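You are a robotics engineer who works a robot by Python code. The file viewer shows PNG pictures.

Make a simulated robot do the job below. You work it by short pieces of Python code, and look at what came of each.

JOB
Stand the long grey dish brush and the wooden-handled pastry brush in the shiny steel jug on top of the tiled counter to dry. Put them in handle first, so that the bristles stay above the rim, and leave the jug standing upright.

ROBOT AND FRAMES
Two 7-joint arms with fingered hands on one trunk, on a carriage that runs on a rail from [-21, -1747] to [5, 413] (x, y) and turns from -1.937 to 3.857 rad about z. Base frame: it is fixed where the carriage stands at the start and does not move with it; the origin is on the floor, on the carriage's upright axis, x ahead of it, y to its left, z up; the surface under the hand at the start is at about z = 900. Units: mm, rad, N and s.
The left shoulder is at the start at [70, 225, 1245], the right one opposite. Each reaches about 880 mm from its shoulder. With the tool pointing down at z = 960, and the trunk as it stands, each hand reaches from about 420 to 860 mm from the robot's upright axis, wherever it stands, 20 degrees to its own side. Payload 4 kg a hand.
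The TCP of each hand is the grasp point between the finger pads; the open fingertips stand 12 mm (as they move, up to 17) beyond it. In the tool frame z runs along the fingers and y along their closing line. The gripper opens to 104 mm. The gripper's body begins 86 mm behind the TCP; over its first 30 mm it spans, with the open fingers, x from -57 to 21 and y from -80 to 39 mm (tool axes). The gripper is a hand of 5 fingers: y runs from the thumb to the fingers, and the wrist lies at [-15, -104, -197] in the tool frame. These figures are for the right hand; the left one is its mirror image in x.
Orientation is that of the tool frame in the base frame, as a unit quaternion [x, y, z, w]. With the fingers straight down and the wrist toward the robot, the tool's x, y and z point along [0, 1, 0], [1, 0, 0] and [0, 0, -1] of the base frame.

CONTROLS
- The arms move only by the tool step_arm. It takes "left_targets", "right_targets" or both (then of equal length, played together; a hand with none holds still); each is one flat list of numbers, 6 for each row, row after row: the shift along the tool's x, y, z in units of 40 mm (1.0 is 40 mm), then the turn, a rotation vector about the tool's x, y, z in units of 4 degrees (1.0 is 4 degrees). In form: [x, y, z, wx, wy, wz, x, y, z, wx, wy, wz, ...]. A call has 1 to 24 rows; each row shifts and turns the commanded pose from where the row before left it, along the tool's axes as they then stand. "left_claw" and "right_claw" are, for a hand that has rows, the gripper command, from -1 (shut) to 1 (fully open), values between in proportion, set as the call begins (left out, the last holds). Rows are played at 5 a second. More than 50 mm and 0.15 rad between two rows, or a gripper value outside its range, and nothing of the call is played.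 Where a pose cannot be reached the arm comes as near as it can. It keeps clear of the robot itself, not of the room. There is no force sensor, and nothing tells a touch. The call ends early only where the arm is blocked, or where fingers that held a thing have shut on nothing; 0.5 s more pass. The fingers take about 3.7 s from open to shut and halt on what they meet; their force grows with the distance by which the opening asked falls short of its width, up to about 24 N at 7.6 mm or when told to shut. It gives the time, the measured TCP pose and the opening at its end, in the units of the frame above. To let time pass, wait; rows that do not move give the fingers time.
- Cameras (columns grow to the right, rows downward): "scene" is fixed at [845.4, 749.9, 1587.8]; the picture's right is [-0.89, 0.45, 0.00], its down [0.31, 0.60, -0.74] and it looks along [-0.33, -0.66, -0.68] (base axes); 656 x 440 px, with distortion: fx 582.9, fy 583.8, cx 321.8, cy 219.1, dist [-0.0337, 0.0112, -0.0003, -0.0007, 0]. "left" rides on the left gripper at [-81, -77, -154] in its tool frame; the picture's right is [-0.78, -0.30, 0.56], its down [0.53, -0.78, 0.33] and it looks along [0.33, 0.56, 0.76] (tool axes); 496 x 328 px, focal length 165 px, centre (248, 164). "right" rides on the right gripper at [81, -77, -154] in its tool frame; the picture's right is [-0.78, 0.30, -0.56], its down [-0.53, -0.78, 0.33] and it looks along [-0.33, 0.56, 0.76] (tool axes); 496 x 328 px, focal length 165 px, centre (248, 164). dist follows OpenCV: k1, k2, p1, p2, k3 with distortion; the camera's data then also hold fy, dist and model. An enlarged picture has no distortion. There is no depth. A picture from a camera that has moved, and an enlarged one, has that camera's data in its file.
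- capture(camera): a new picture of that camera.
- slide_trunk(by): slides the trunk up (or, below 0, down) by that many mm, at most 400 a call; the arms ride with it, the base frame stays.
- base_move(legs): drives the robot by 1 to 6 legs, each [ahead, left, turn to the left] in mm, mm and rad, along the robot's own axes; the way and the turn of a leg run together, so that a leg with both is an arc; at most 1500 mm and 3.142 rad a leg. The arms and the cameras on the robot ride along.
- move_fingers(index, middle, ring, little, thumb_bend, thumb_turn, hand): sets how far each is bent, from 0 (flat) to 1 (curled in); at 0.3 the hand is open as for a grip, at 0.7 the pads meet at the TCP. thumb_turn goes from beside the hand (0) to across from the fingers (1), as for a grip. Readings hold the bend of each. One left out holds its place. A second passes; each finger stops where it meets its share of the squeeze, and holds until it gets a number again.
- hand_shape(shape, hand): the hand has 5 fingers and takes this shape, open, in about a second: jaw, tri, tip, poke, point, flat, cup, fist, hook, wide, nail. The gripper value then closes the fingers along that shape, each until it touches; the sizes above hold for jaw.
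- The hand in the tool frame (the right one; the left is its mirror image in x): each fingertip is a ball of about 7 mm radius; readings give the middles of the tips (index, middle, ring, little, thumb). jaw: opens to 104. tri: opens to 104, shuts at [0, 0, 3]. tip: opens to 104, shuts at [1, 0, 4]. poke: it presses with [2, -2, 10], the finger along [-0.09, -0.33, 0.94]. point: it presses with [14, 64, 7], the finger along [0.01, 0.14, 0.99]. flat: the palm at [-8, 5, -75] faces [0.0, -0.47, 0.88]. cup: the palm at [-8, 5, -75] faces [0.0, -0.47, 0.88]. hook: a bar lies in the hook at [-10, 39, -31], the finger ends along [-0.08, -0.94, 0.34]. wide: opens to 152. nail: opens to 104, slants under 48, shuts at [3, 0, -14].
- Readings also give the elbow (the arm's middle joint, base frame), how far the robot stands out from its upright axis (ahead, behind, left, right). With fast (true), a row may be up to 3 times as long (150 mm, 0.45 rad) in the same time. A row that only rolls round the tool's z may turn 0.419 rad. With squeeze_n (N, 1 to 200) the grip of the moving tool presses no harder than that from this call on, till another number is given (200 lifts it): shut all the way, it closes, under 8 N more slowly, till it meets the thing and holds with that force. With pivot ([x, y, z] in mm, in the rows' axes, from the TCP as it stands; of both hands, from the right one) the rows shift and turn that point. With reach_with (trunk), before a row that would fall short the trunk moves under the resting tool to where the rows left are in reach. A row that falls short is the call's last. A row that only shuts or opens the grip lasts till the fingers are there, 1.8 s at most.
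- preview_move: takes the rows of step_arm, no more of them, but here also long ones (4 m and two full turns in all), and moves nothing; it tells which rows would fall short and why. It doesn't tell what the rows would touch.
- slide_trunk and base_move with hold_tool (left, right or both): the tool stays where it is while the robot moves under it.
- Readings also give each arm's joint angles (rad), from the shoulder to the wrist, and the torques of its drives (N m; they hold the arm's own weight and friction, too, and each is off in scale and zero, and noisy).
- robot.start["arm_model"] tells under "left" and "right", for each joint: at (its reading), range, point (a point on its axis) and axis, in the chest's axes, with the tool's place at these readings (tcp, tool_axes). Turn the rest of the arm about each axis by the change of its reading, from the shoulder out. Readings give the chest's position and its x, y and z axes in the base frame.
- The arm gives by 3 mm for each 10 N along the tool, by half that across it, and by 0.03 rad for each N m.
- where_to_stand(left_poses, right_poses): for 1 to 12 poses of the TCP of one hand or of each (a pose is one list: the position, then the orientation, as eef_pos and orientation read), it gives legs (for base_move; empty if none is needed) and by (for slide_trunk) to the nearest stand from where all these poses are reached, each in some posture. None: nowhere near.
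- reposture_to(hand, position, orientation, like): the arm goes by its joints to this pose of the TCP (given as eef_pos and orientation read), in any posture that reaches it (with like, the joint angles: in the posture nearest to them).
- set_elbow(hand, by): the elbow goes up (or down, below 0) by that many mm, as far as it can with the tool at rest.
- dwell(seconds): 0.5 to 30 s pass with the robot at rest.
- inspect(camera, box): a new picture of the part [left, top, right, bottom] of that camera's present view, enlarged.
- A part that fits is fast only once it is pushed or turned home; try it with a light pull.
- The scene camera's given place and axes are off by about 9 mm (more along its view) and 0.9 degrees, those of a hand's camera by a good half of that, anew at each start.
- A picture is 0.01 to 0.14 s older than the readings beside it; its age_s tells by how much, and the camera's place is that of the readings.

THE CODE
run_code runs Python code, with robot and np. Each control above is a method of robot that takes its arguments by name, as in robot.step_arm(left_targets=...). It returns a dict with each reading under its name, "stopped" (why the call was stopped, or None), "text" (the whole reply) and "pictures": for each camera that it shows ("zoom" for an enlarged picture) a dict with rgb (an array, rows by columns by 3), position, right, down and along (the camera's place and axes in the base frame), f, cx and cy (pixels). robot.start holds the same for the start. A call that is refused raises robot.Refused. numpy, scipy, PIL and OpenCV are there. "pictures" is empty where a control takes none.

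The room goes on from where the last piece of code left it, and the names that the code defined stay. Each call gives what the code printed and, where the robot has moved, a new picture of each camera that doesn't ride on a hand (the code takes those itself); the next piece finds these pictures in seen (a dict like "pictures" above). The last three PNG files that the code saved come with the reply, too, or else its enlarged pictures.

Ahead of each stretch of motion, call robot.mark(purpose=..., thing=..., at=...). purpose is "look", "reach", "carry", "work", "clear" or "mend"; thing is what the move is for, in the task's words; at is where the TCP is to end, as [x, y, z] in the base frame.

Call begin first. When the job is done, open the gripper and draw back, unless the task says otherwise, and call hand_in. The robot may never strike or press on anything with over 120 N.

Request:
begin()

```text
The code runs in /workdir/runs/start0.
time: 0.0
left_eef_pos: [406.8, 430.3, 1174.6]
left_orientation: [0.707, 0.707, 0.0, 0.0]
left_finger_gap: 103.7
left_shape: jaw
left_bend: [0.3, 0.3, 0.3, 0.3, 0.3, 0.97]
left_fingertips: [[-6.8, 58.3, 3.5], [10.8, 59.0, 3.7], [28.1, 59.9, 0.0], [42.6, 56.9, -19.2], [-0.2, -59.3, 2.2]]
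left_joint angles: [-0.002, 1.29, 0.668, 2.171, 1.386, -1.696, 0.417]
left_joint torques: [8.48, 16.77, 7.54, 0.59, -0.38, 0.67, -0.09]
left_elbow: [86.5, 557.2, 1160.6]
right_eef_pos: [620.5, -75.2, 1157.2]
right_orientation: [0.707, 0.707, 0.0, 0.001]
right_finger_gap: 103.6
right_shape: jaw
right_bend: [0.3, 0.3, 0.3, 0.3, 0.3, 0.97]
right_fingertips: [[6.6, 58.3, 2.4], [-11.7, 58.5, 4.0], [-27.8, 59.0, -0.4], [-43.7, 57.0, -19.4], [0.1, -59.2, 2.0]]
right_joint angles: [1.691, 0.497, -1.405, 1.644, -2.035, 1.51, -2.019]
right_joint torques: [21.62, 0.36, 7.24, 0.54, -0.66, -0.42, -0.04]
right_elbow: [376.1, -368.0, 1285.4]
trunk travel left (down, up): [-740.0, 200.0]
robot x, y, heading: [2.5, -1.8, 0.002]
stands out: [696.0, 228.0, 634.0, 1968.0]
chest position: [-0.9, 0.5, 1244.1]
chest axes: [[1.0, 0.0, 0.0], [0.0, 1.0, 0.0], [0.0, 0.0, 1.0]]
at 0 s; pictures: scene
```

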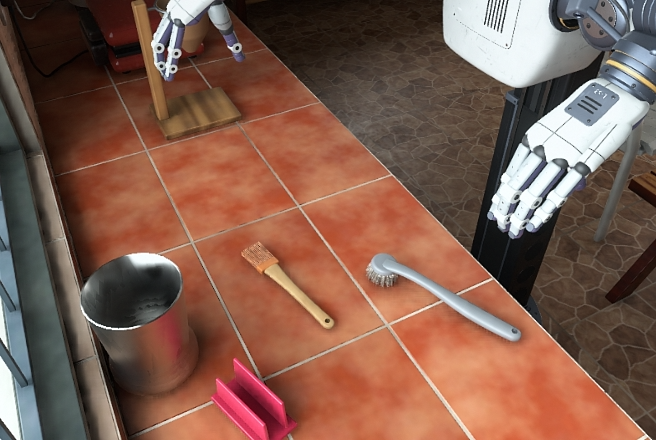

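```python
from PIL import Image
import json
print(robot.start.keys())
sc=robot.start['pictures']['scene']
print({k:v for k,v in sc.items() if k!='rgb'})
print(robot.start['arm_model'])
def save(p,name,scale=1):
    im=Image.fromarray(np.asarray(p['rgb']).astype(np.uint8))
    if scale!=1: im=im.resize((int(im.width*scale),int(im.height*scale)),Image.LANCZOS)
    im.save(name)
L0=robot.capture(camera='left'); R0=robot.capture(camera='right')
print(L0['text'])
L0=L0['pictures']['left']; R0=R0['pictures']['right']
print({k:v for k,v in L0.items() if k!='rgb'})
save(L0,'l0.png',2); save(R0,'r0.png',2); save(sc,'s0.png',2)
```

```text
dict_keys(['stopped', 'text', 'time', 'left_eef_pos', 'left_orientation', 'left_finger_gap', 'left_shape', 'left_bend', 'left_fingertips', 'left_joint angles', 'left_joint torques', 'left_elbow', 'right_eef_pos', 'right_orientation', 'right_finger_gap', 'right_shape', 'right_bend', 'right_fingertips', 'right_joint angles', 'right_joint torques', 'right_elbow', 'trunk travel left (down, up)', 'robot x, y, heading', 'stands out', 'chest position', 'chest axes', 'pictures', 'arm_model'])
{'position': array([ 845.4,  749.9, 1587.8]), 'right': array([-0.8916,  0.4528,  0.    ]), 'down': array([ 0.3063,  0.6031, -0.7365]), 'along': array([-0.3335, -0.6567, -0.6764]), 'f': 582.9, 'cx': 321.8, 'cy': 219.1, 'fy': 583.8, 'dist': array([-0.0337,  0.0112, -0.0003, -0.0007,  0.    ]), 'model': 'radial', 'age_s': 0.045}
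{'left': {'at': [-0.00209, 1.28997, 0.66811, 2.17189, 1.38614, -1.69733, 0.41713], 'range': [[-1.15192, 2.96706], [-0.40143, 2.56563], [-2.56563, 2.56563], [0.03491, 2.51327], [-2.86234, 2.86234], [-2.00713, 2.00713], [-3.00197, 3.00197]], 'point': [[70.0, 155.0, 0.0], [70.0, 225.0, 0.0], [69.9, 323.0, -28.3], [85.5, 555.1, -82.3], [160.8, 531.8, -14.0], [302.0, 444.3, 126.6], [335.1, 444.4, 82.7]], 'axis': [[0.0, -1.0, 0.0], [1.0, 0.0, -0.002], [0.0006, -0.9608, 0.2771], [0.618, -0.2175, -0.7555], [-0.6487, 0.4018, -0.6464], [-0.3231, -0.9143, -0.244], [-0.6017, -0.0005, 0.7987]], 'slides': [False, False, False, False, False, False, False], 'tcp': [406.4, 429.4, -70.6], 'tool_axes': [[-0.0005, 1.0, 0.0003], [1.0, 0.0005, -0.0001], [-0.0001, 0.0003, -1.0]]}, 'right': {'at': [1.69087, 0.49742, -1.40482, 1.64445, -2.03453, 1.51041, -2.01917], 'range': [[-1.15192, 2.96706], [-0.40143, 2.56563], [-2.56563, 2.56563], [0.03491, 2.51327], [-2.86234, 2.86234], [-2.00713, 2.00713], [-3.00197, 3.00197]], 'point': [[70.0, -155.0, 0.0], [70.0, -225.0, 0.0], [159.0, -273.7, 10.7], [375.6, -369.9, 40.2], [432.7, -286.0, 64.4], [515.9, -90.3, 110.5], [548.9, -90.3, 66.6]], 'axis': [[0.0, -1.0, 0.0], [0.1198, 0.0, -0.9928], [0.8725, -0.4772, 0.1053], [-0.1965, -0.1453, 0.9697], [0.382, 0.8995, 0.2121], [-0.7198, 0.4335, -0.5422], [0.6017, 0.0001, -0.7987]], 'slides': [False, False, False, False, False, False, False], 'tcp': [620.3, -75.3, -86.8], 'tool_axes': [[-0.0001, 1.0, 0.0], [1.0, 0.0001, -0.0002], [-0.0002, 0.0, -1.0]]}}
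taken
{'position': array([ 328.6,  347.5, 1328. ]), 'right': array([-0.2962, -0.7767, -0.556 ]), 'down': array([-0.777 ,  0.5344, -0.3327]), 'along': array([ 0.5555,  0.3334, -0.7617]), 'f': 164.6, 'cx': 248.0, 'cy': 164.0, 'age_s': 0.055}
at 0 s; pictures: l0.png, r0.png, s0.png
```

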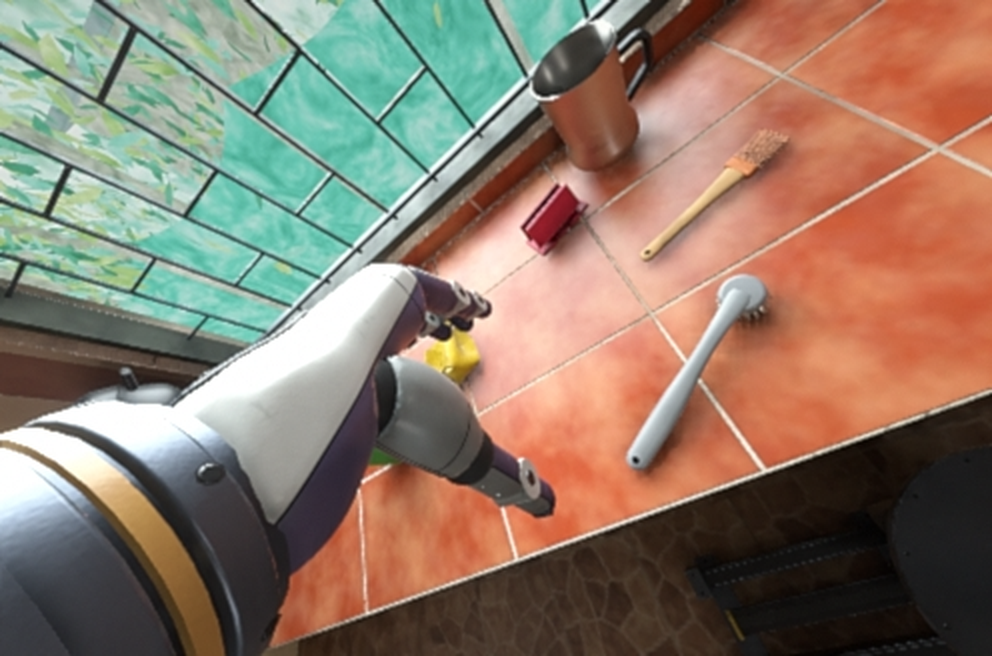

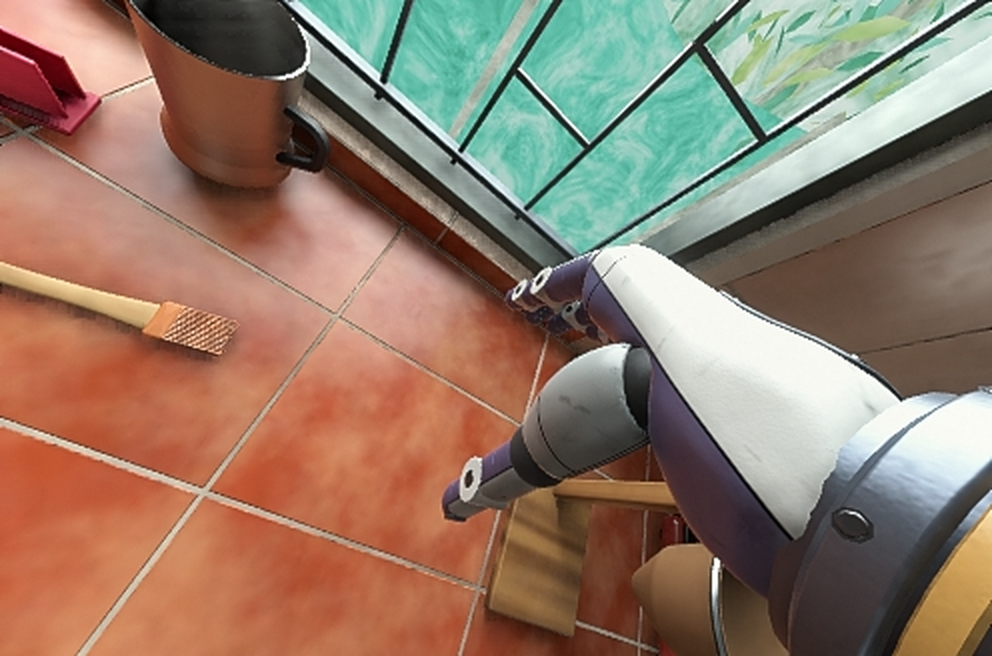

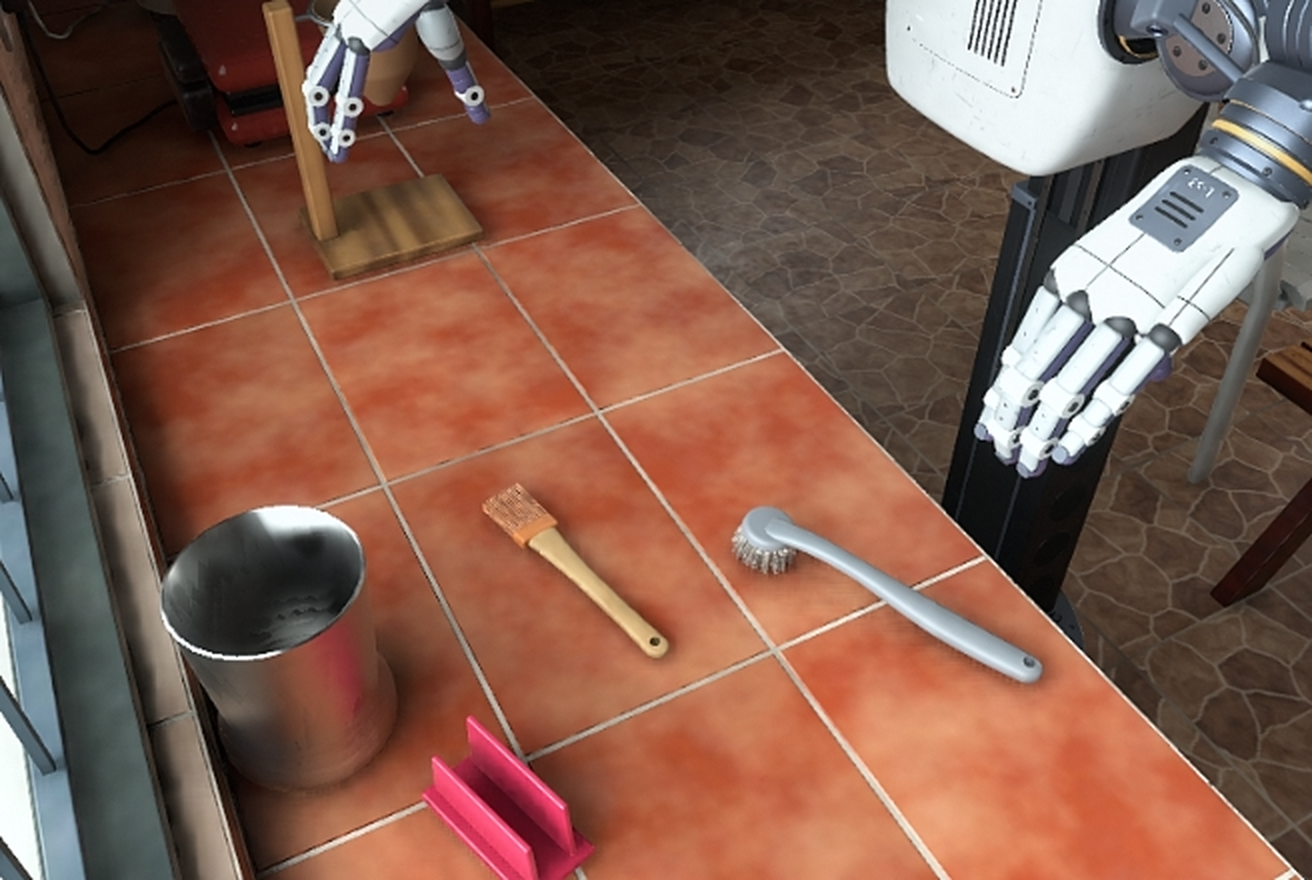

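```python
def insp(cam,box,name=None):
    r=robot.inspect(camera=cam,box=box)
    p=r['pictures']['zoom']
    if name: save(p,name)
    return p
zs_d=insp('scene',[350,225,540,365],'a.png')
zs_p=insp('scene',[215,225,365,340],'b.png')
zs_j=insp('scene',[50,235,250,410],'c.png')
for p in (zs_d,zs_p,zs_j): print(p['rgb'].shape,{k:v for k,v in p.items() if k!='rgb'})
```

```text
(444, 656, 3) {'position': array([ 845.4,  749.9, 1587.8]), 'right': array([-0.8916,  0.4528,  0.    ]), 'down': array([ 0.3063,  0.6031, -0.7365]), 'along': array([-0.3335, -0.6567, -0.6764]), 'f': 1835.4, 'cx': -62.7, 'cy': -18.6, 'age_s': 0.045}
(444, 656, 3) {'position': array([ 845.4,  749.9, 1587.8]), 'right': array([-0.8916,  0.4528,  0.    ]), 'down': array([ 0.3063,  0.6031, -0.7365]), 'along': array([-0.3335, -0.6567, -0.6764]), 'f': 2246.9, 'cx': 450.7, 'cy': -22.7, 'age_s': 0.045}
(444, 656, 3) {'position': array([ 845.4,  749.9, 1587.8]), 'right': array([-0.8916,  0.4528,  0.    ]), 'down': array([ 0.3063,  0.6031, -0.7365]), 'along': array([-0.3335, -0.6567, -0.6764]), 'f': 1465.2, 'cx': 762.8, 'cy': -40.1, 'age_s': 0.045}
at 0 s; pictures: a.png, b.png, c.png
```

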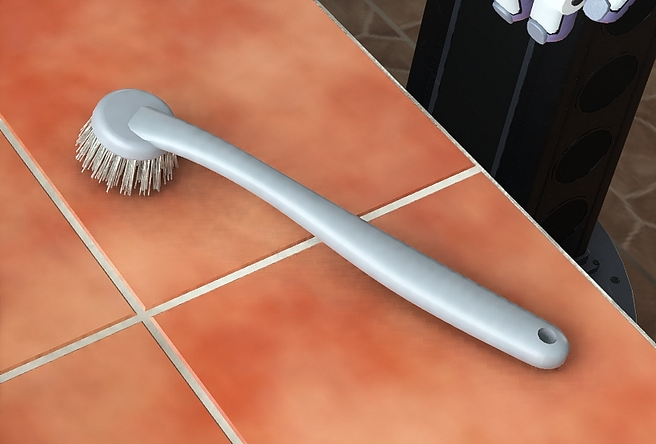

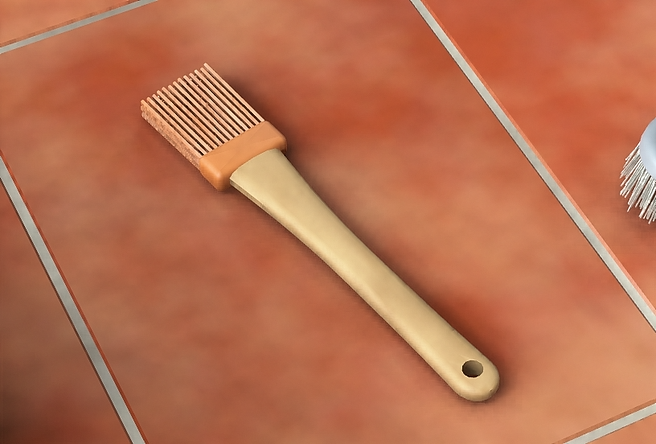

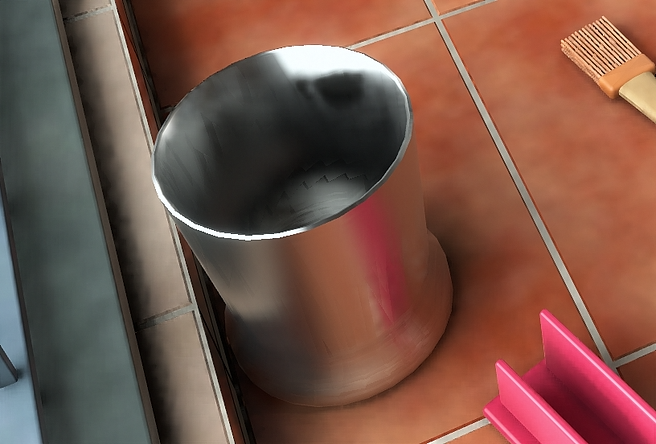

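```python
zl_d=insp('left',[295,125,405,245],'a.png')
zl_p=insp('left',[310,55,405,140],'b.png')
zl_j=insp('left',[250,0,345,95],'c.png')
for p in (zl_d,zl_p,zl_j): print(p['rgb'].shape,{k:v for k,v in p.items() if k!='rgb'})
```

```text
(328, 496, 3) {'position': array([ 328.6,  347.5, 1328. ]), 'right': array([-0.2962, -0.7767, -0.556 ]), 'down': array([-0.777 ,  0.5344, -0.3327]), 'along': array([ 0.5555,  0.3334, -0.7617]), 'f': 449.9, 'cx': -30.8, 'cy': 106.6, 'age_s': 0.055}
(328, 496, 3) {'position': array([ 328.6,  347.5, 1328. ]), 'right': array([-0.2962, -0.7767, -0.556 ]), 'down': array([-0.777 ,  0.5344, -0.3327]), 'along': array([ 0.5555,  0.3334, -0.7617]), 'f': 635.1, 'cx': -174.5, 'cy': 420.6, 'age_s': 0.055}
(328, 496, 3) {'position': array([ 328.6,  347.5, 1328. ]), 'right': array([-0.2962, -0.7767, -0.556 ]), 'down': array([-0.777 ,  0.5344, -0.3327]), 'along': array([ 0.5555,  0.3334, -0.7617]), 'f': 568.3, 'cx': 77.1, 'cy': 566.2, 'age_s': 0.055}
at 0 s; pictures: a.png, b.png, c.png
```

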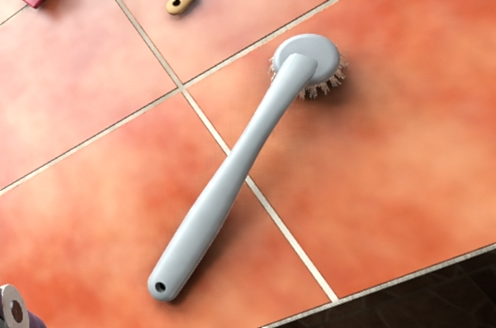

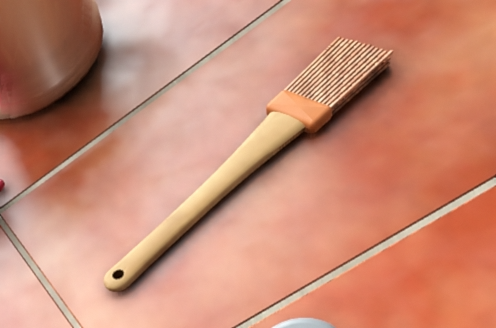

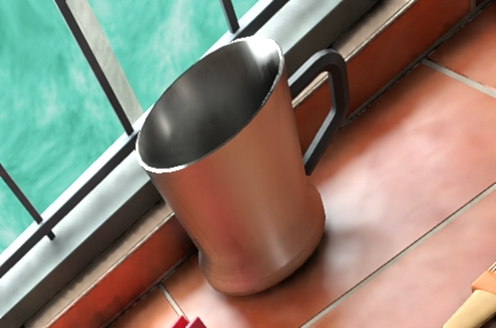

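```python
zr_j=insp('right',[55,0,185,105],'a.png')
zr_p=insp('right',[0,105,135,200],'b.png')
import cv2
def ray(p,u,v):
    if 'dist' in p and p.get('dist') is not None:
        K=np.array([[p['f'],0,p['cx']],[0,p.get('fy',p['f']),p['cy']],[0,0,1]])
        x,y=cv2.undistortPoints(np.array([[[u,v]]],float),K,np.array(p['dist']))[0,0]
    else:
        x=(u-p['cx'])/p['f']; y=(v-p['cy'])/p['f']
    d=x*np.array(p['right'])+y*np.array(p['down'])+np.array(p['along'])
    return np.array(p['position'],float), d/np.linalg.norm(d)
def onz(p,u,v,z):
    o,d=ray(p,u,v); return o+d*(z-o[2])/d[2]
def tri(*obs):
    A=np.zeros((3,3));b=np.zeros(3);rs=[]
    for p,u,v in obs:
        o,d=ray(p,u,v);M=np.eye(3)-np.outer(d,d);A+=M;b+=M@o;rs.append((o,d))
    X=np.linalg.solve(A,b)
    return X.round(1),[round(float(np.linalg.norm(np.cross(X-o,d))),1) for o,d in rs]
def proj(p,X):
    X=np.atleast_2d(X)-np.array(p['position'])
    x=X@np.array(p['right']);y=X@np.array(p['down']);z=X@np.array(p['along'])
    x=x/z;y=y/z
    if 'dist' in p:
        k1,k2,p1,p2,k3=p['dist'];r2=x*x+y*y;c=1+k1*r2+k2*r2*r2
        x,y=x*c+2*p1*x*y+p2*(r2+2*x*x), y*c+p1*(r2+2*y*y)+2*p2*x*y
    return np.stack([p['cx']+p['f']*x,p['cy']+p.get('fy',p['f'])*y],1)
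print('dish hole',tri((zs_d,547,335),(zl_d,160,287)))
print('dish neck end',tri((zs_d,136,116),(zl_d,303,55)))
print('dish head',tri((zs_d,132,120),(zl_d,306,56)))
print('pastry hole',tri((zs_p,472,368),(zl_p,118,273)))
print('pastry corner',tri((zs_p,206,64),(zl_p,392,51)),tri((zs_p,142,101),(zl_p,337,38)))
print('tile x',tri((zs_d,144,316),(zl_d,182,88)))
print('tile edge',tri((zs_d,481,168),(zl_d,336,302)))
print('tile 2',tri((sc,598/2,411/2),(L0,939/2,148/2),(R0,203/2,492/2)))
print('tile 3',tri((sc,385/2,484/2),(L0,781/2,75/2),(R0,336/2,315/2)))
print('tile 4',tri((sc,525/2,760/2),(L0,582/2,217/2),(R0,22/2,133/2)))
```

```text
dish hole (array([372.7, 427.6, 910.6]), [0.7, 0.7])
dish neck end (array([477.7, 241. , 928.7]), [0.4, 0.4])
dish head (array([477.9, 238.4, 923.3]), [0.3, 0.3])
pastry hole (array([599.5, 281.4, 901.6]), [1.4, 1.4])
pastry corner (array([626.3,  80.3, 899.7]), [2.3, 2.3]) (array([659.5,  89.8, 900.7]), [2.1, 2.1])
tile x (array([521.2, 323.8, 892.1]), [0.6, 0.6])
tile edge (array([321.8, 325. , 894.3]), [1.1, 1.1])
tile 2 (array([518.4,  27.9, 898.4]), [6.6, 4.9, 5.7])
tile 3 (array([721.6,  27.6, 897.1]), [3.7, 7.1, 4.5])
tile 4 (array([720.3, 328.7, 905.6]), [5.2, 7.6, 4.9])
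at 0 s; pictures: a.png, b.png
```

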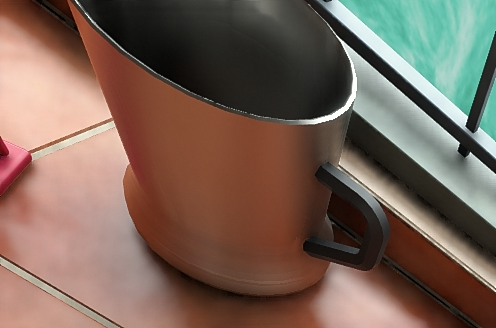

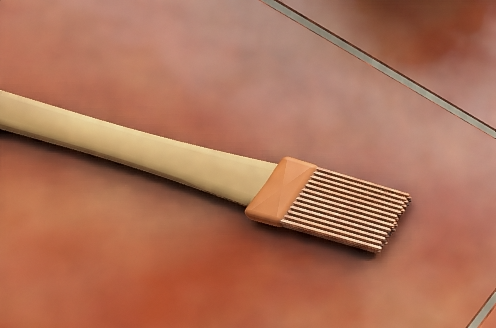

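```python
from PIL import ImageDraw
cams0={'scene':sc,'left':L0,'right':R0}
cross={}
for i,x in enumerate([322,521,721]):
    for j,y in enumerate([-272,27,326,626]):
        cross[(i,j)]=np.array([x,y,897.])
Z={}
for cn,p in cams0.items():
    tiles=[]
    H,W=p['rgb'].shape[:2]
    for k,X in cross.items():
        if (X-p['position'])@p['along']<50: continue
        u,v=proj(p,X)[0]
        h=H/12;w=W/12
        if u<8 or v<8 or u>W-8 or v>H-8: continue
        l=int(np.clip(u-w,0,W-2*w));t=int(np.clip(v-h,0,H-2*h))
        z=insp(cn,[l,t,int(l+2*w),int(t+2*h)])
        Z[(cn,k)]=z
        uu,vv=proj(z,X)[0]
        im=Image.fromarray(z['rgb'].astype(np.uint8))
        x0,y0=int(uu)-75,int(vv)-75
        im=im.crop((x0,y0,x0+150,y0+150)).resize((300,300),Image.LANCZOS)
        z['off']=(x0,y0)
        d=ImageDraw.Draw(im);d.text((3,3),f'{cn}{k}',fill=(0,255,255))
        tiles.append(im)
    M=Image.new('RGB',(300*4,300*((len(tiles)+3)//4)))
    for n,t in enumerate(tiles): M.paste(t,(300*(n%4),300*(n//4)))
    M.save(f'm_{cn}.png')
```

```text
at 0 s; pictures: m_scene.png, m_left.png, m_right.png
```

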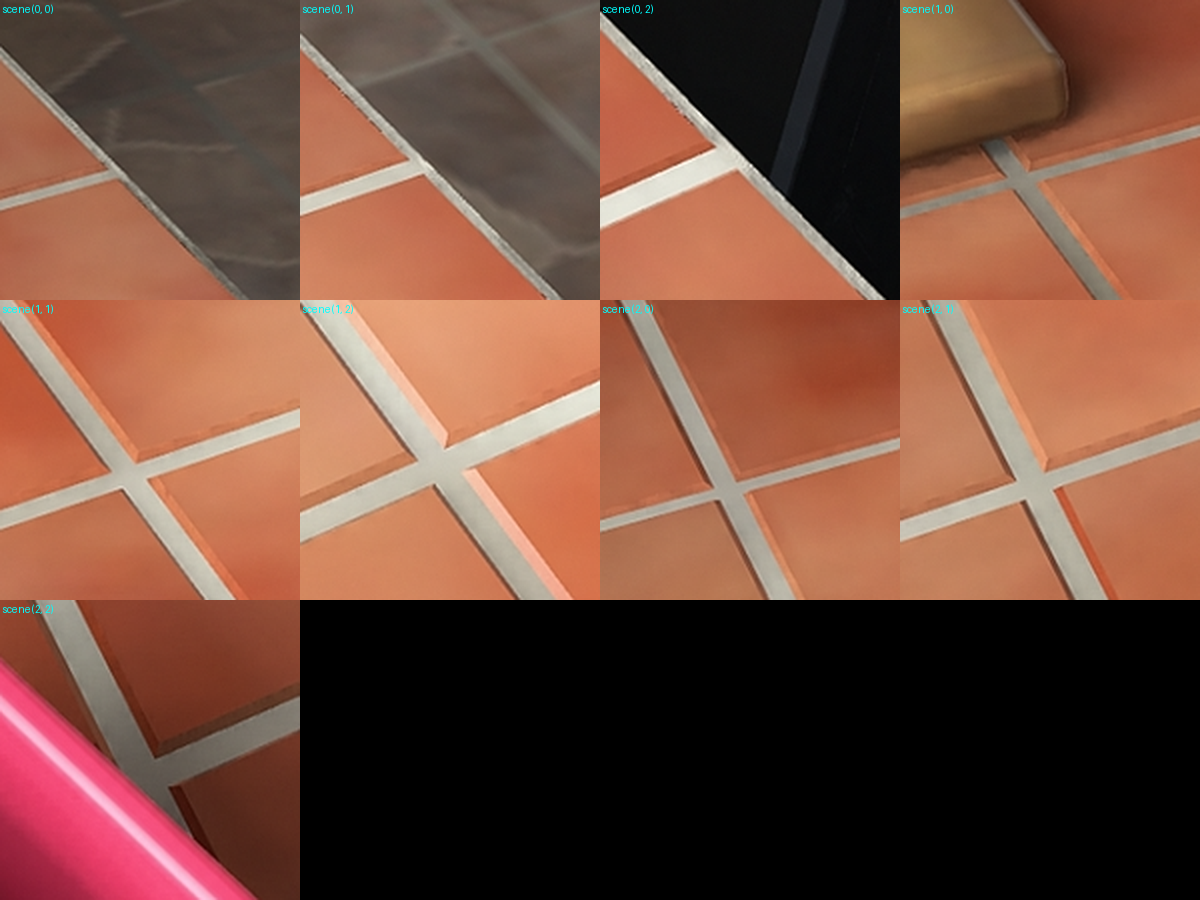

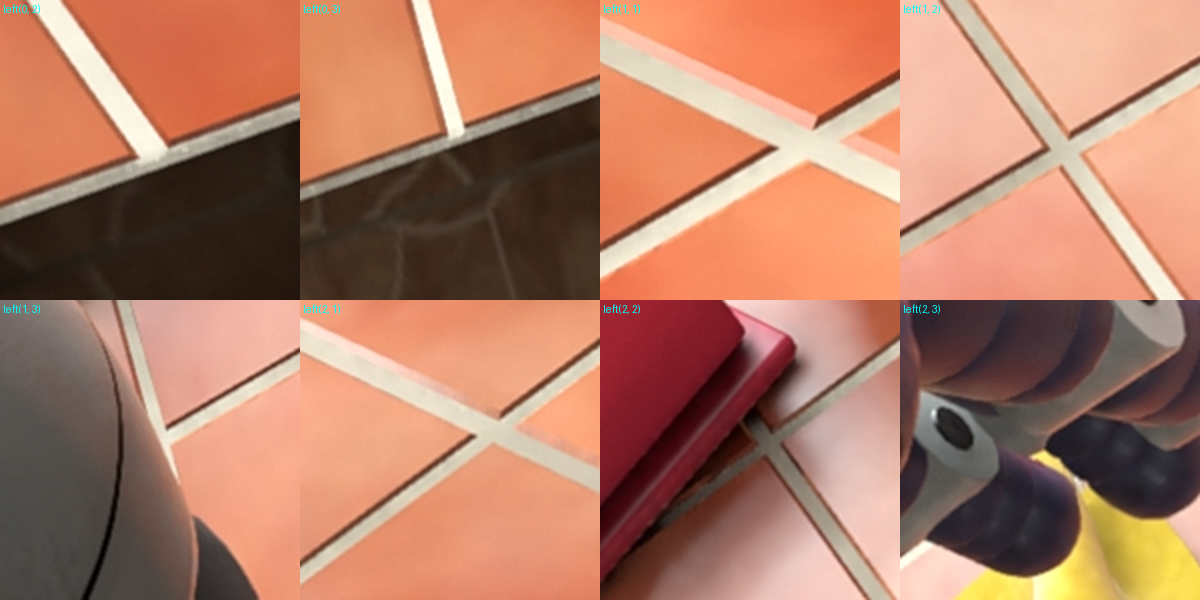

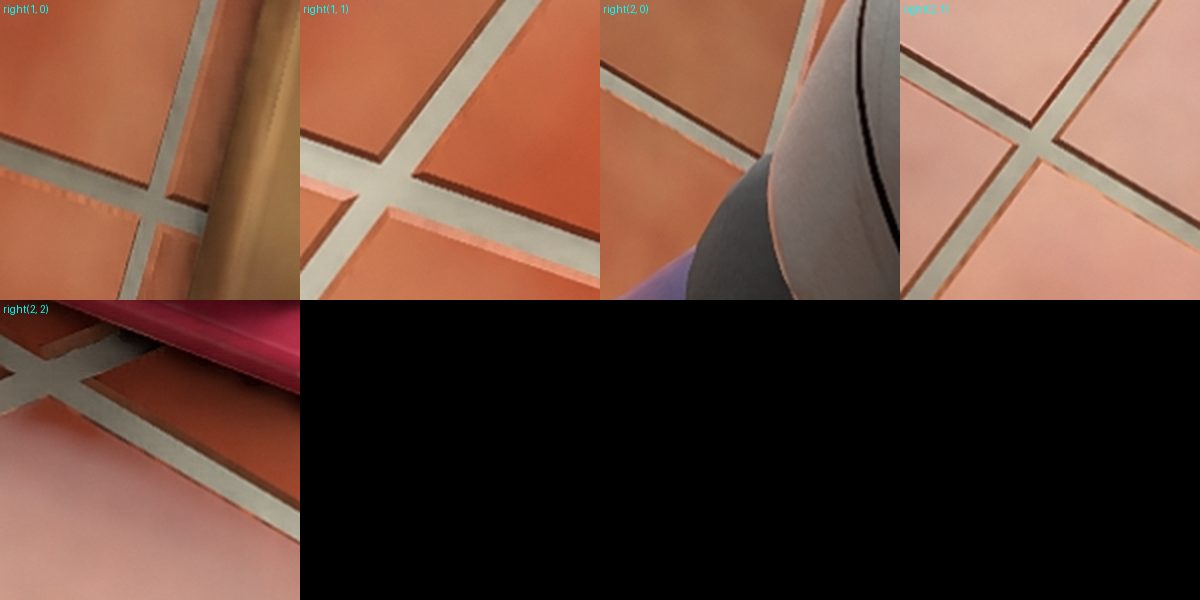

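```python
from scipy.spatial.transform import Rotation as Rot
def pose(r,h):
    return np.array(r[h+'_eef_pos'],float), Rot.from_quat(r[h+'_orientation']).as_matrix()
def tips(r,h):
    p,R=pose(r,h); return p+np.array(r[h+'_fingertips'])@R.T
def overlay(p,pts,name,rad=None,scale=1,col=(0,255,0)):
    im=Image.fromarray(p['rgb'].astype(np.uint8))
    if scale!=1: im=im.resize((int(im.width*scale),int(im.height*scale)),Image.LANCZOS)
    d=ImageDraw.Draw(im)
    for X in pts:
        u,v=(proj(p,X)[0]+0.5)*scale-0.5
        rr=2 if rad is None else rad*p['f']*scale/((X-p['position'])@p['along'])
        d.ellipse([u-rr,v-rr,u+rr,v+rr],outline=col)
    if name: im.save(name)
    return im
r0=robot.start
zs_lh=insp('scene',[460,160,580,250]); zs_rh=insp('scene',[135,5,260,95])
a=overlay(zs_lh,tips(r0,'left'),None,7); b=overlay(zs_rh,tips(r0,'right'),None,7)
M=Image.new('RGB',(1312,444));M.paste(a,(0,0));M.paste(b,(656,0));M.save('a.png')
zl_f=insp('left',[190,120,275,180]);zl_t=insp('left',[225,215,310,275])
zr_f=insp('right',[240,120,325,180]);zr_t=insp('right',[195,215,280,275])
M=Image.new('RGB',(992,656))
for n,(z,h) in enumerate([(zl_f,'left'),(zl_t,'left'),(zr_f,'right'),(zr_t,'right')]):
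    M.paste(overlay(z,tips(r0,h),None,7),(496*(n%2),328*(n//2)))
M.save('b.png')
```

```text
at 0 s; pictures: a.png, b.png
```

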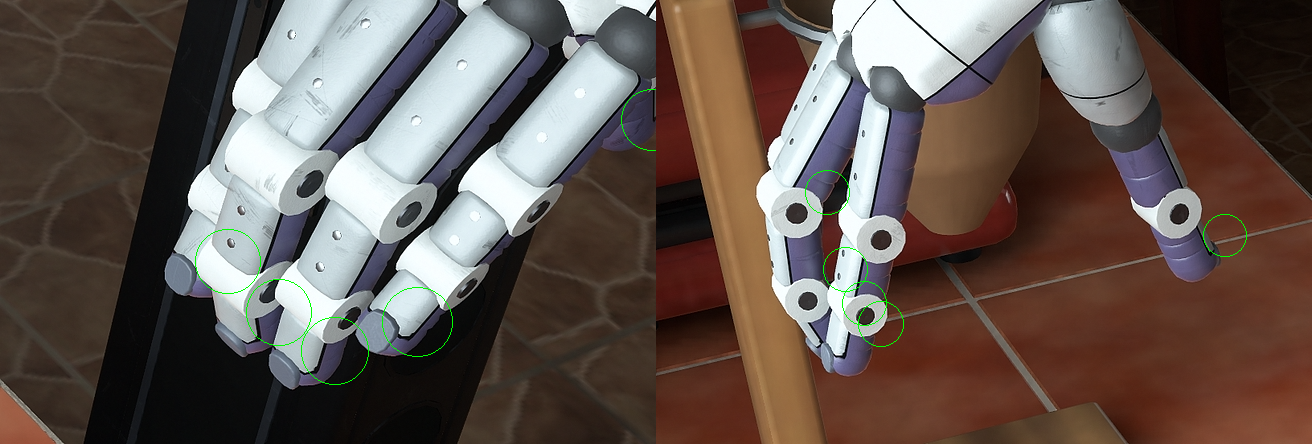

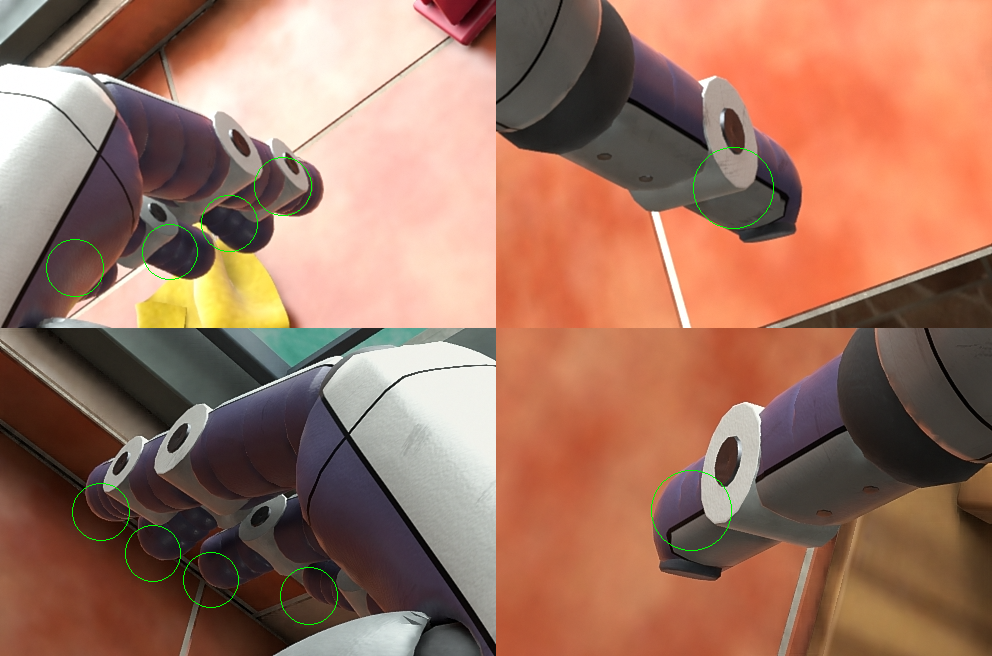

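```python
from scipy.optimize import least_squares
obs=[]
def addt(cn,k,mx,my):
    z=Z[(cn,k)]; u=z['off'][0]+((mx%300)+.5)/2-.5; v=z['off'][1]+((my%300)+.5)/2-.5
    obs.append((cn,z,u,v,('t',k),0.7))
for k,m in {(0,0):(116,172),(0,1):(420,164),(0,2):(732,156),(1,0):(1022,180),(1,1):(128,474),(1,2):(438,464),(2,0):(730,490),(2,1):(1035,484),(2,2):(750,775)}.items(): addt('scene',k,*m)
for k,m in {(0,2):(156,158),(0,3):(458,139),(1,1):(812,144),(1,2):(1064,151),(1,3):(163,441),(2,1):(496,432),(2,2):(768,441)}.items(): addt('left',k,*m)
for k,m in {(1,0):(153,206),(1,1):(385,185),(2,1):(1036,143),(2,2):(47,377),(2,0):(760,168)}.items(): addt('right',k,*m)
TL=tips(r0,'left');TR=tips(r0,'right')
for cn,z,u,v,X in [('scene',zs_lh,195,268,TL[0]),('scene',zs_lh,246,323,TL[1]),('scene',zs_lh,302,356,TL[2]),('scene',zs_lh,389,321,TL[3]),
   ('scene',zs_rh,536,258,TR[4]),('scene',zs_rh,193,353,TR[0]),
   ('left',zl_f,295,188,TL[0]),('left',zl_f,246,226,TL[1]),('left',zl_f,188,252,TL[2]),('left',zl_t,264,196,TL[4]),
   ('right',zr_f,113,164,TR[0]),('right',zr_f,166,205,TR[1]),('right',zr_f,226,234,TR[2]),('right',zr_t,196,202,TR[4])]:
    obs.append((cn,z,u,v,('f',X),1.5))
free={'dh':[('scene',zs_d,547,335),('left',zl_d,160,287)],
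      'ph':[('scene',zs_p,472,368),('left',zl_p,118,273)],
      'pc1':[('scene',zs_p,206,64),('left',zl_p,392,51),('right',zr_p,380,249)],
      'pc2':[('scene',zs_p,142,101),('left',zl_p,337,38),('right',zr_p,409,195)]}
fk=list(free)
for k,l in free.items():
    for cn,z,u,v in l: obs.append((cn,z,u,v,('p',k),0.7))
cn_i={'scene':0,'left':1,'right':2}
def corr(p,c):
    # c: shift (3) and rotvec (3) in camera axes
    A=np.stack([p['right'],p['down'],p['along']],1)
    q=dict(p); q['position']=np.array(p['position'])+A@c[:3]
    B=A@Rot.from_rotvec(c[3:6]).as_matrix()
    q['right'],q['down'],q['along']=B[:,0],B[:,1],B[:,2]
    return q
def res(x):
    out=[]
    g=x[18:25]
    for cn,z,u,v,(t,k),s in obs:
        q=corr(z,x[6*cn_i[cn]:6*cn_i[cn]+6])
        if t=='t':
            a=(k[0]-1)*g[4]+(g[6] if k[0]==0 else 0);b=(k[1]-2)*g[5]
            X=np.array([g[0]+a*np.cos(g[3])-b*np.sin(g[3]),g[1]+a*np.sin(g[3])+b*np.cos(g[3]),g[2]])
        elif t=='f': X=k
        else: X=x[25+3*fk.index(k):28+3*fk.index(k)]
        dep=np.linalg.norm(X-q['position'])
        o,d=ray(q,u,v)
        out+=list(np.cross(X-o,d)/s)
    out+=list(x[0:3]/np.array([5,5,8]))+list(x[3:6]/0.009)
    for i in (6,12): out+=list(x[i:i+3]/3)+list(x[i+3:i+6]/0.0055)
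    out+=[g[6]/1.5]
    return np.array(out)
x0=np.r_[np.zeros(18),521,326,897,0,200,300,0,np.concatenate([tri(*[(z,u,v) for _,z,u,v in free[k]])[0] for k in fk])]
S=least_squares(res,x0,x_scale=np.r_[[1,1,1,.002,.002,.002]*3,1,1,1,.002,1,1,1,[1]*12])
np.set_printoptions(precision=3,suppress=True,linewidth=150)
print(S.cost,S.x[:18].reshape(3,6),S.x[18:25],S.x[25:].reshape(-1,3),sep='\n')
cov=np.linalg.inv(S.jac.T@S.jac);print(np.sqrt(np.diag(cov))[18:])
print(np.linalg.norm(S.fun[:3*len(obs)].reshape(-1,3),axis=1))
CC={cn:S.x[6*i:6*i+6].copy() for cn,i in cn_i.items()}
```

```text
18.07671960925878
[[ 0.48  -2.428 -3.326  0.003  0.007  0.015]
 [-3.241 -1.337 -1.688 -0.006 -0.003  0.003]
 [-2.872  2.539  7.794 -0.005  0.003 -0.001]]
[518.725 327.484 899.638  -0.009 199.843 299.63    1.221]
[[371.425 431.666 914.748]
 [595.922 285.321 909.733]
 [620.269  88.148 910.874]
 [653.38   96.405 910.782]]
[0.809 0.705 1.293 0.002 0.617 0.748 0.644 1.024 0.953 1.625 0.926 0.886 1.556 0.857 0.968 1.381 0.891 0.969 1.39 ]
[0.427 0.243 0.645 0.012 0.253 0.249 0.309 0.164 0.703 0.565 0.323 0.526 0.288 0.884 0.647 0.577 0.79  0.471 0.627 0.886 1.172 0.566 0.893 0.508
 0.788 0.432 0.289 0.589 0.337 0.368 1.361 0.423 0.896 0.669 1.784 0.166 0.166 0.418 0.418 0.143 0.283 0.257 0.561 1.04  0.678]
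at 0 s; pictures: none, as the robot has not moved
```

```python
C=lambda p,cn: corr(p,CC[cn])
sj,lj,rj=C(zs_j,'scene'),C(zl_j,'left'),C(zr_j,'right')
rim=[(sj,u,v) for u,v in [(154,175),(175,215),(215,233),(255,237),(305,228),(345,211),(385,178),(411,125),(405,90),(370,57),(315,45),(260,54),(205,81),(165,124)]]
rim+=[(lj,u,v) for u,v in [(138,150),(147,167),(175,168),(225,142),(265,100),(283,57),(258,37),(215,48),(170,88)]]
rim+=[(rj,u,v) for u,v in [(355,85),(335,117),(290,122),(230,108),(160,73),(100,27),(345,42)]]
def rr(x): return [np.linalg.norm(onz(p,u,v,x[2])[:2]-x[:2])-x[3] for p,u,v in rim]
s=least_squares(rr,[830,220,1060,60]);print(s.x,s.fun)
JUG=s.x
base=[(sj,u,v) for u,v in [(452,290),(440,340),(400,381),(350,403),(310,406),(260,388)]]+[(lj,u,v) for u,v in [(215,288),(245,294),(285,279),(318,246)]]+[(rj,u,v) for u,v in [(150,250),(200,281),(260,295),(305,289)]]
s=least_squares(lambda x:[np.linalg.norm(onz(p,u,v,902)[:2]-x[:2])-x[2] for p,u,v in base],[830,220,60]);print(s.x,s.fun)
# rectified top views
def rect(p,x0,x1,y0,y1,z,k=3):
    xs=np.arange(x1,x0,-1/k);ys=np.arange(y1,y0,-1/k)
    X,Y=np.meshgrid(xs,ys,indexing='ij')
    Zz=z(X,Y) if callable(z) else np.full_like(X,z)
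    uv=proj(p,np.stack([X.ravel(),Y.ravel(),Zz.ravel()],1)).astype(np.float32)
    im=cv2.remap(p['rgb'].astype(np.uint8),uv[:,0].reshape(X.shape),uv[:,1].reshape(X.shape),cv2.INTER_CUBIC)
    im=Image.fromarray(im);d=ImageDraw.Draw(im)
    for x in range(int(np.ceil(x0/20))*20,x1,20):
        d.line([0,(x1-x)*k,8,(x1-x)*k],fill=(0,255,255));d.text((10,(x1-x)*k-5),str(x),fill=(0,255,255))
    for y in range(int(np.ceil(y0/20))*20,y1,20):
        d.line([(y1-y)*k,0,(y1-y)*k,8],fill=(0,255,255));d.text(((y1-y)*k-8,10),str(y),fill=(0,255,255))
    return im
def stack(ims,name,horiz=False):
    if horiz:
        M=Image.new('RGB',(sum(i.width for i in ims),max(i.height for i in ims)));o=0
        for i in ims: M.paste(i,(o,0));o+=i.width
    else:
        M=Image.new('RGB',(max(i.width for i in ims),sum(i.height for i in ims)));o=0
        for i in ims: M.paste(i,(0,o));o+=i.height
    M.save(name)
stack([rect(C(z,c),570,680,70,310,909) for z,c in [(zs_p,'scene'),(zl_p,'left'),(zr_p,'right')]],'a.png')
sd,ld=C(zs_d,'scene'),C(zl_d,'left')
print('neck end',tri((sd,136,116),(ld,303,55)))
print('head',tri((sd,132,120),(ld,306,56)))
stack([rect(z,340,530,190,470,lambda X,Y:914.7+(431.7-Y)*(22/185)) for z in (sd,ld)],'b.png')
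```

```text
[ 836.413  226.72  1050.772   60.461] [-0.287  0.729  0.112  0.115 -0.018  0.484  0.486  1.144  1.234  1.07   0.825 -0.091 -0.348 -0.455 -1.093  0.59   0.674  0.54  -0.043  1.085 -1.061
  1.326 -4.461 -0.039  0.259 -0.906 -1.857 -2.692 -1.399  4.079]
[835.833 227.115  57.927] [ 0.993  0.568 -0.169 -0.032  0.121  0.761 -0.904 -1.687  0.064  1.613  1.492 -0.983 -1.749 -0.09 ]
neck end (array([474.8, 246.5, 937.5]), [0.6, 0.6])
head (array([475. , 244. , 932.2]), [0.5, 0.5])
at 0 s; pictures: a.png, b.png
```

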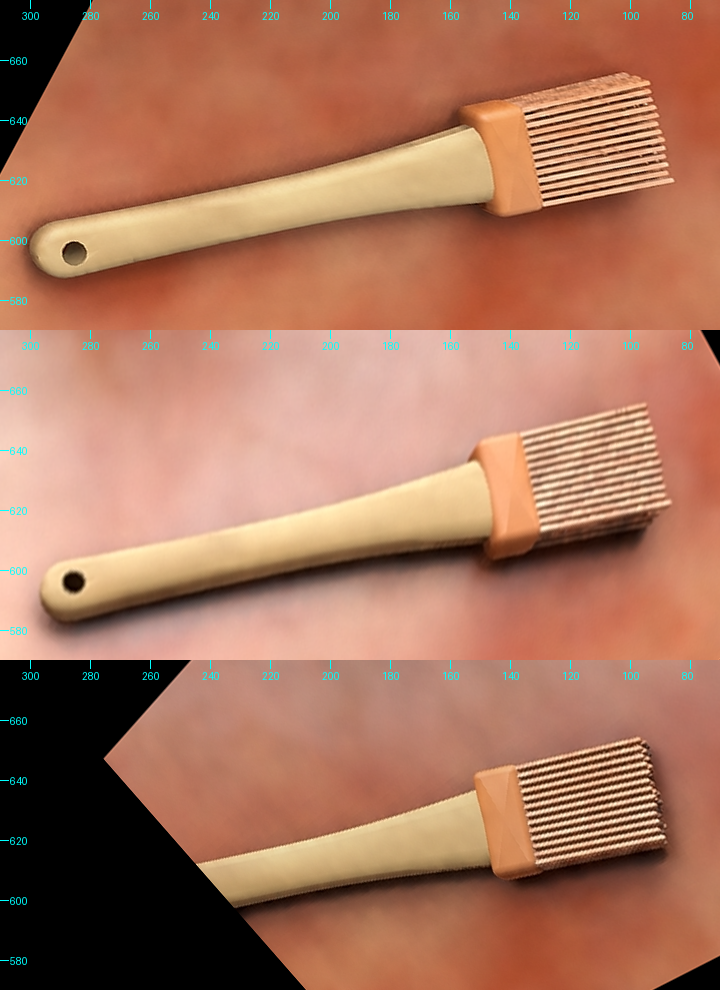

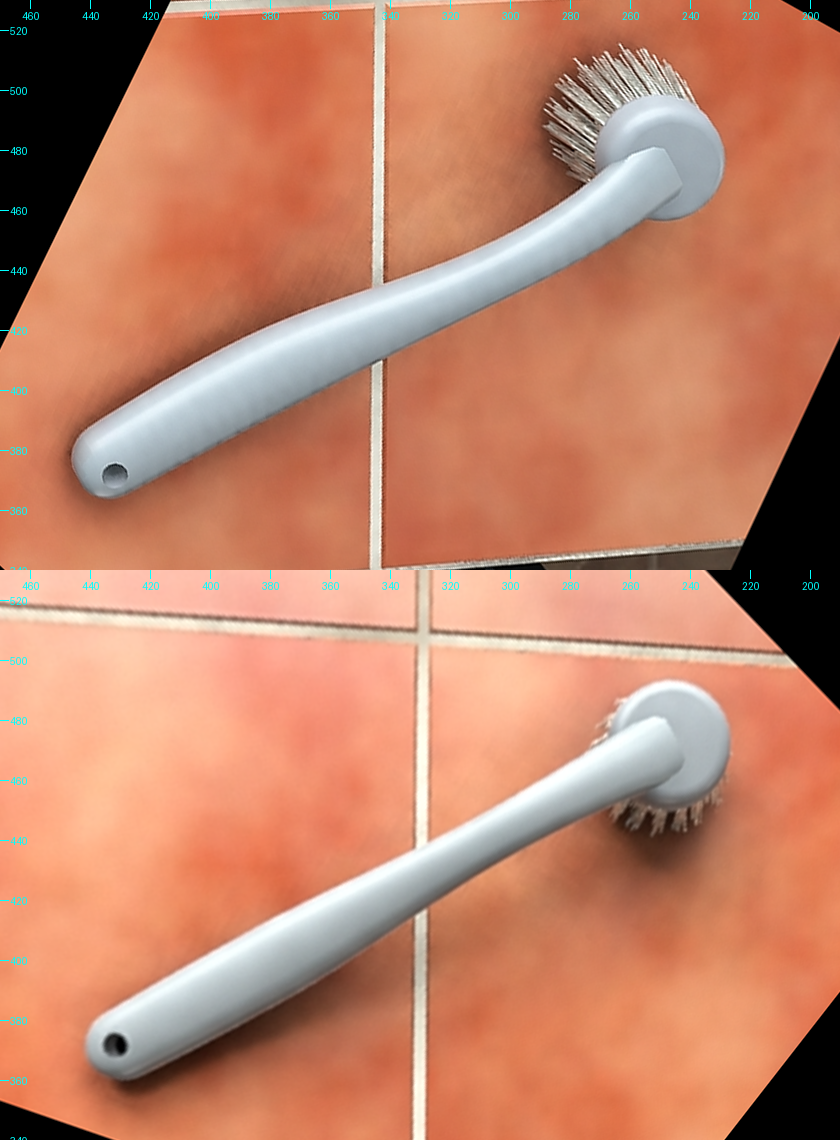

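```python
pR,RR=pose(r0,'right')
srh,rf,rt=C(zs_rh,'scene'),C(zr_f,'right'),C(zr_t,'right')
for n,o in [('pip',[(srh,225,240),(rf,179,109)]),('dip',[(srh,209,316),(rf,121,134)]),('thumb ip',[(srh,524,213),(rt,233,133)])]:
    X,e=tri(*o);print(n,(X-pR)@RR,e)
def ontoolx(p,u,v,x):
    o,d=ray(p,u,v);o=(o-pR)@RR;d=d@RR;return o+d*(x-o[0])/d[0]
print('idx mcp',ontoolx(srh,241,90,10),'mid pip',ontoolx(srh,140,213,-2),'mid dip',ontoolx(srh,151,301,-3),'mid mcp',ontoolx(srh,205,55,-10),'thumb mcp',ontoolx(srh,468,125,0),'thumb base',ontoolx(srh,420,10,0))
for z in (902,910,920,930): print('floor edge',z,[round(float(np.linalg.norm(onz(sj,u,v,z)[:2]-JUG[:2])),1) for u,v in [(335,163),(290,180),(270,205),(372,172)]])
z1=insp('scene',[80,245,190,335],'a.png')
s0=C(sc,'scene');l0=C(L0,'left');rc0=C(R0,'right')
z2=insp('scene',[0,150,220,440],'b.png')
z3=insp('scene',[355,240,464,313]);z4=insp('left',[325,130,408,185])
stack([Image.fromarray(z3['rgb']),Image.fromarray(z4['rgb'])],'c.png',True)
```

```text
pip [ 16.648  44.652 -36.96 ] [0.1, 0.1]
dip [ 14.882  53.418 -13.046] [0.0, 0.0]
thumb ip [  9.772 -53.572 -19.79 ] [0.3, 0.3]
idx mcp [ 10.     30.179 -78.31 ] mid pip [ -2.     64.368 -42.176] mid dip [ -3.     66.353 -13.047] mid mcp [-10.     34.291 -82.264] thumb mcp [  0.    -41.361 -48.052] thumb base [  0.    -30.639 -86.851]
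floor edge 902 [110.1, 107.0, 95.4, 99.5]
floor edge 910 [102.9, 99.7, 88.4, 92.8]
floor edge 920 [93.9, 90.5, 79.6, 84.6]
floor edge 930 [84.9, 81.4, 70.9, 76.6]
at 0 s; pictures: a.png, b.png, c.png
```

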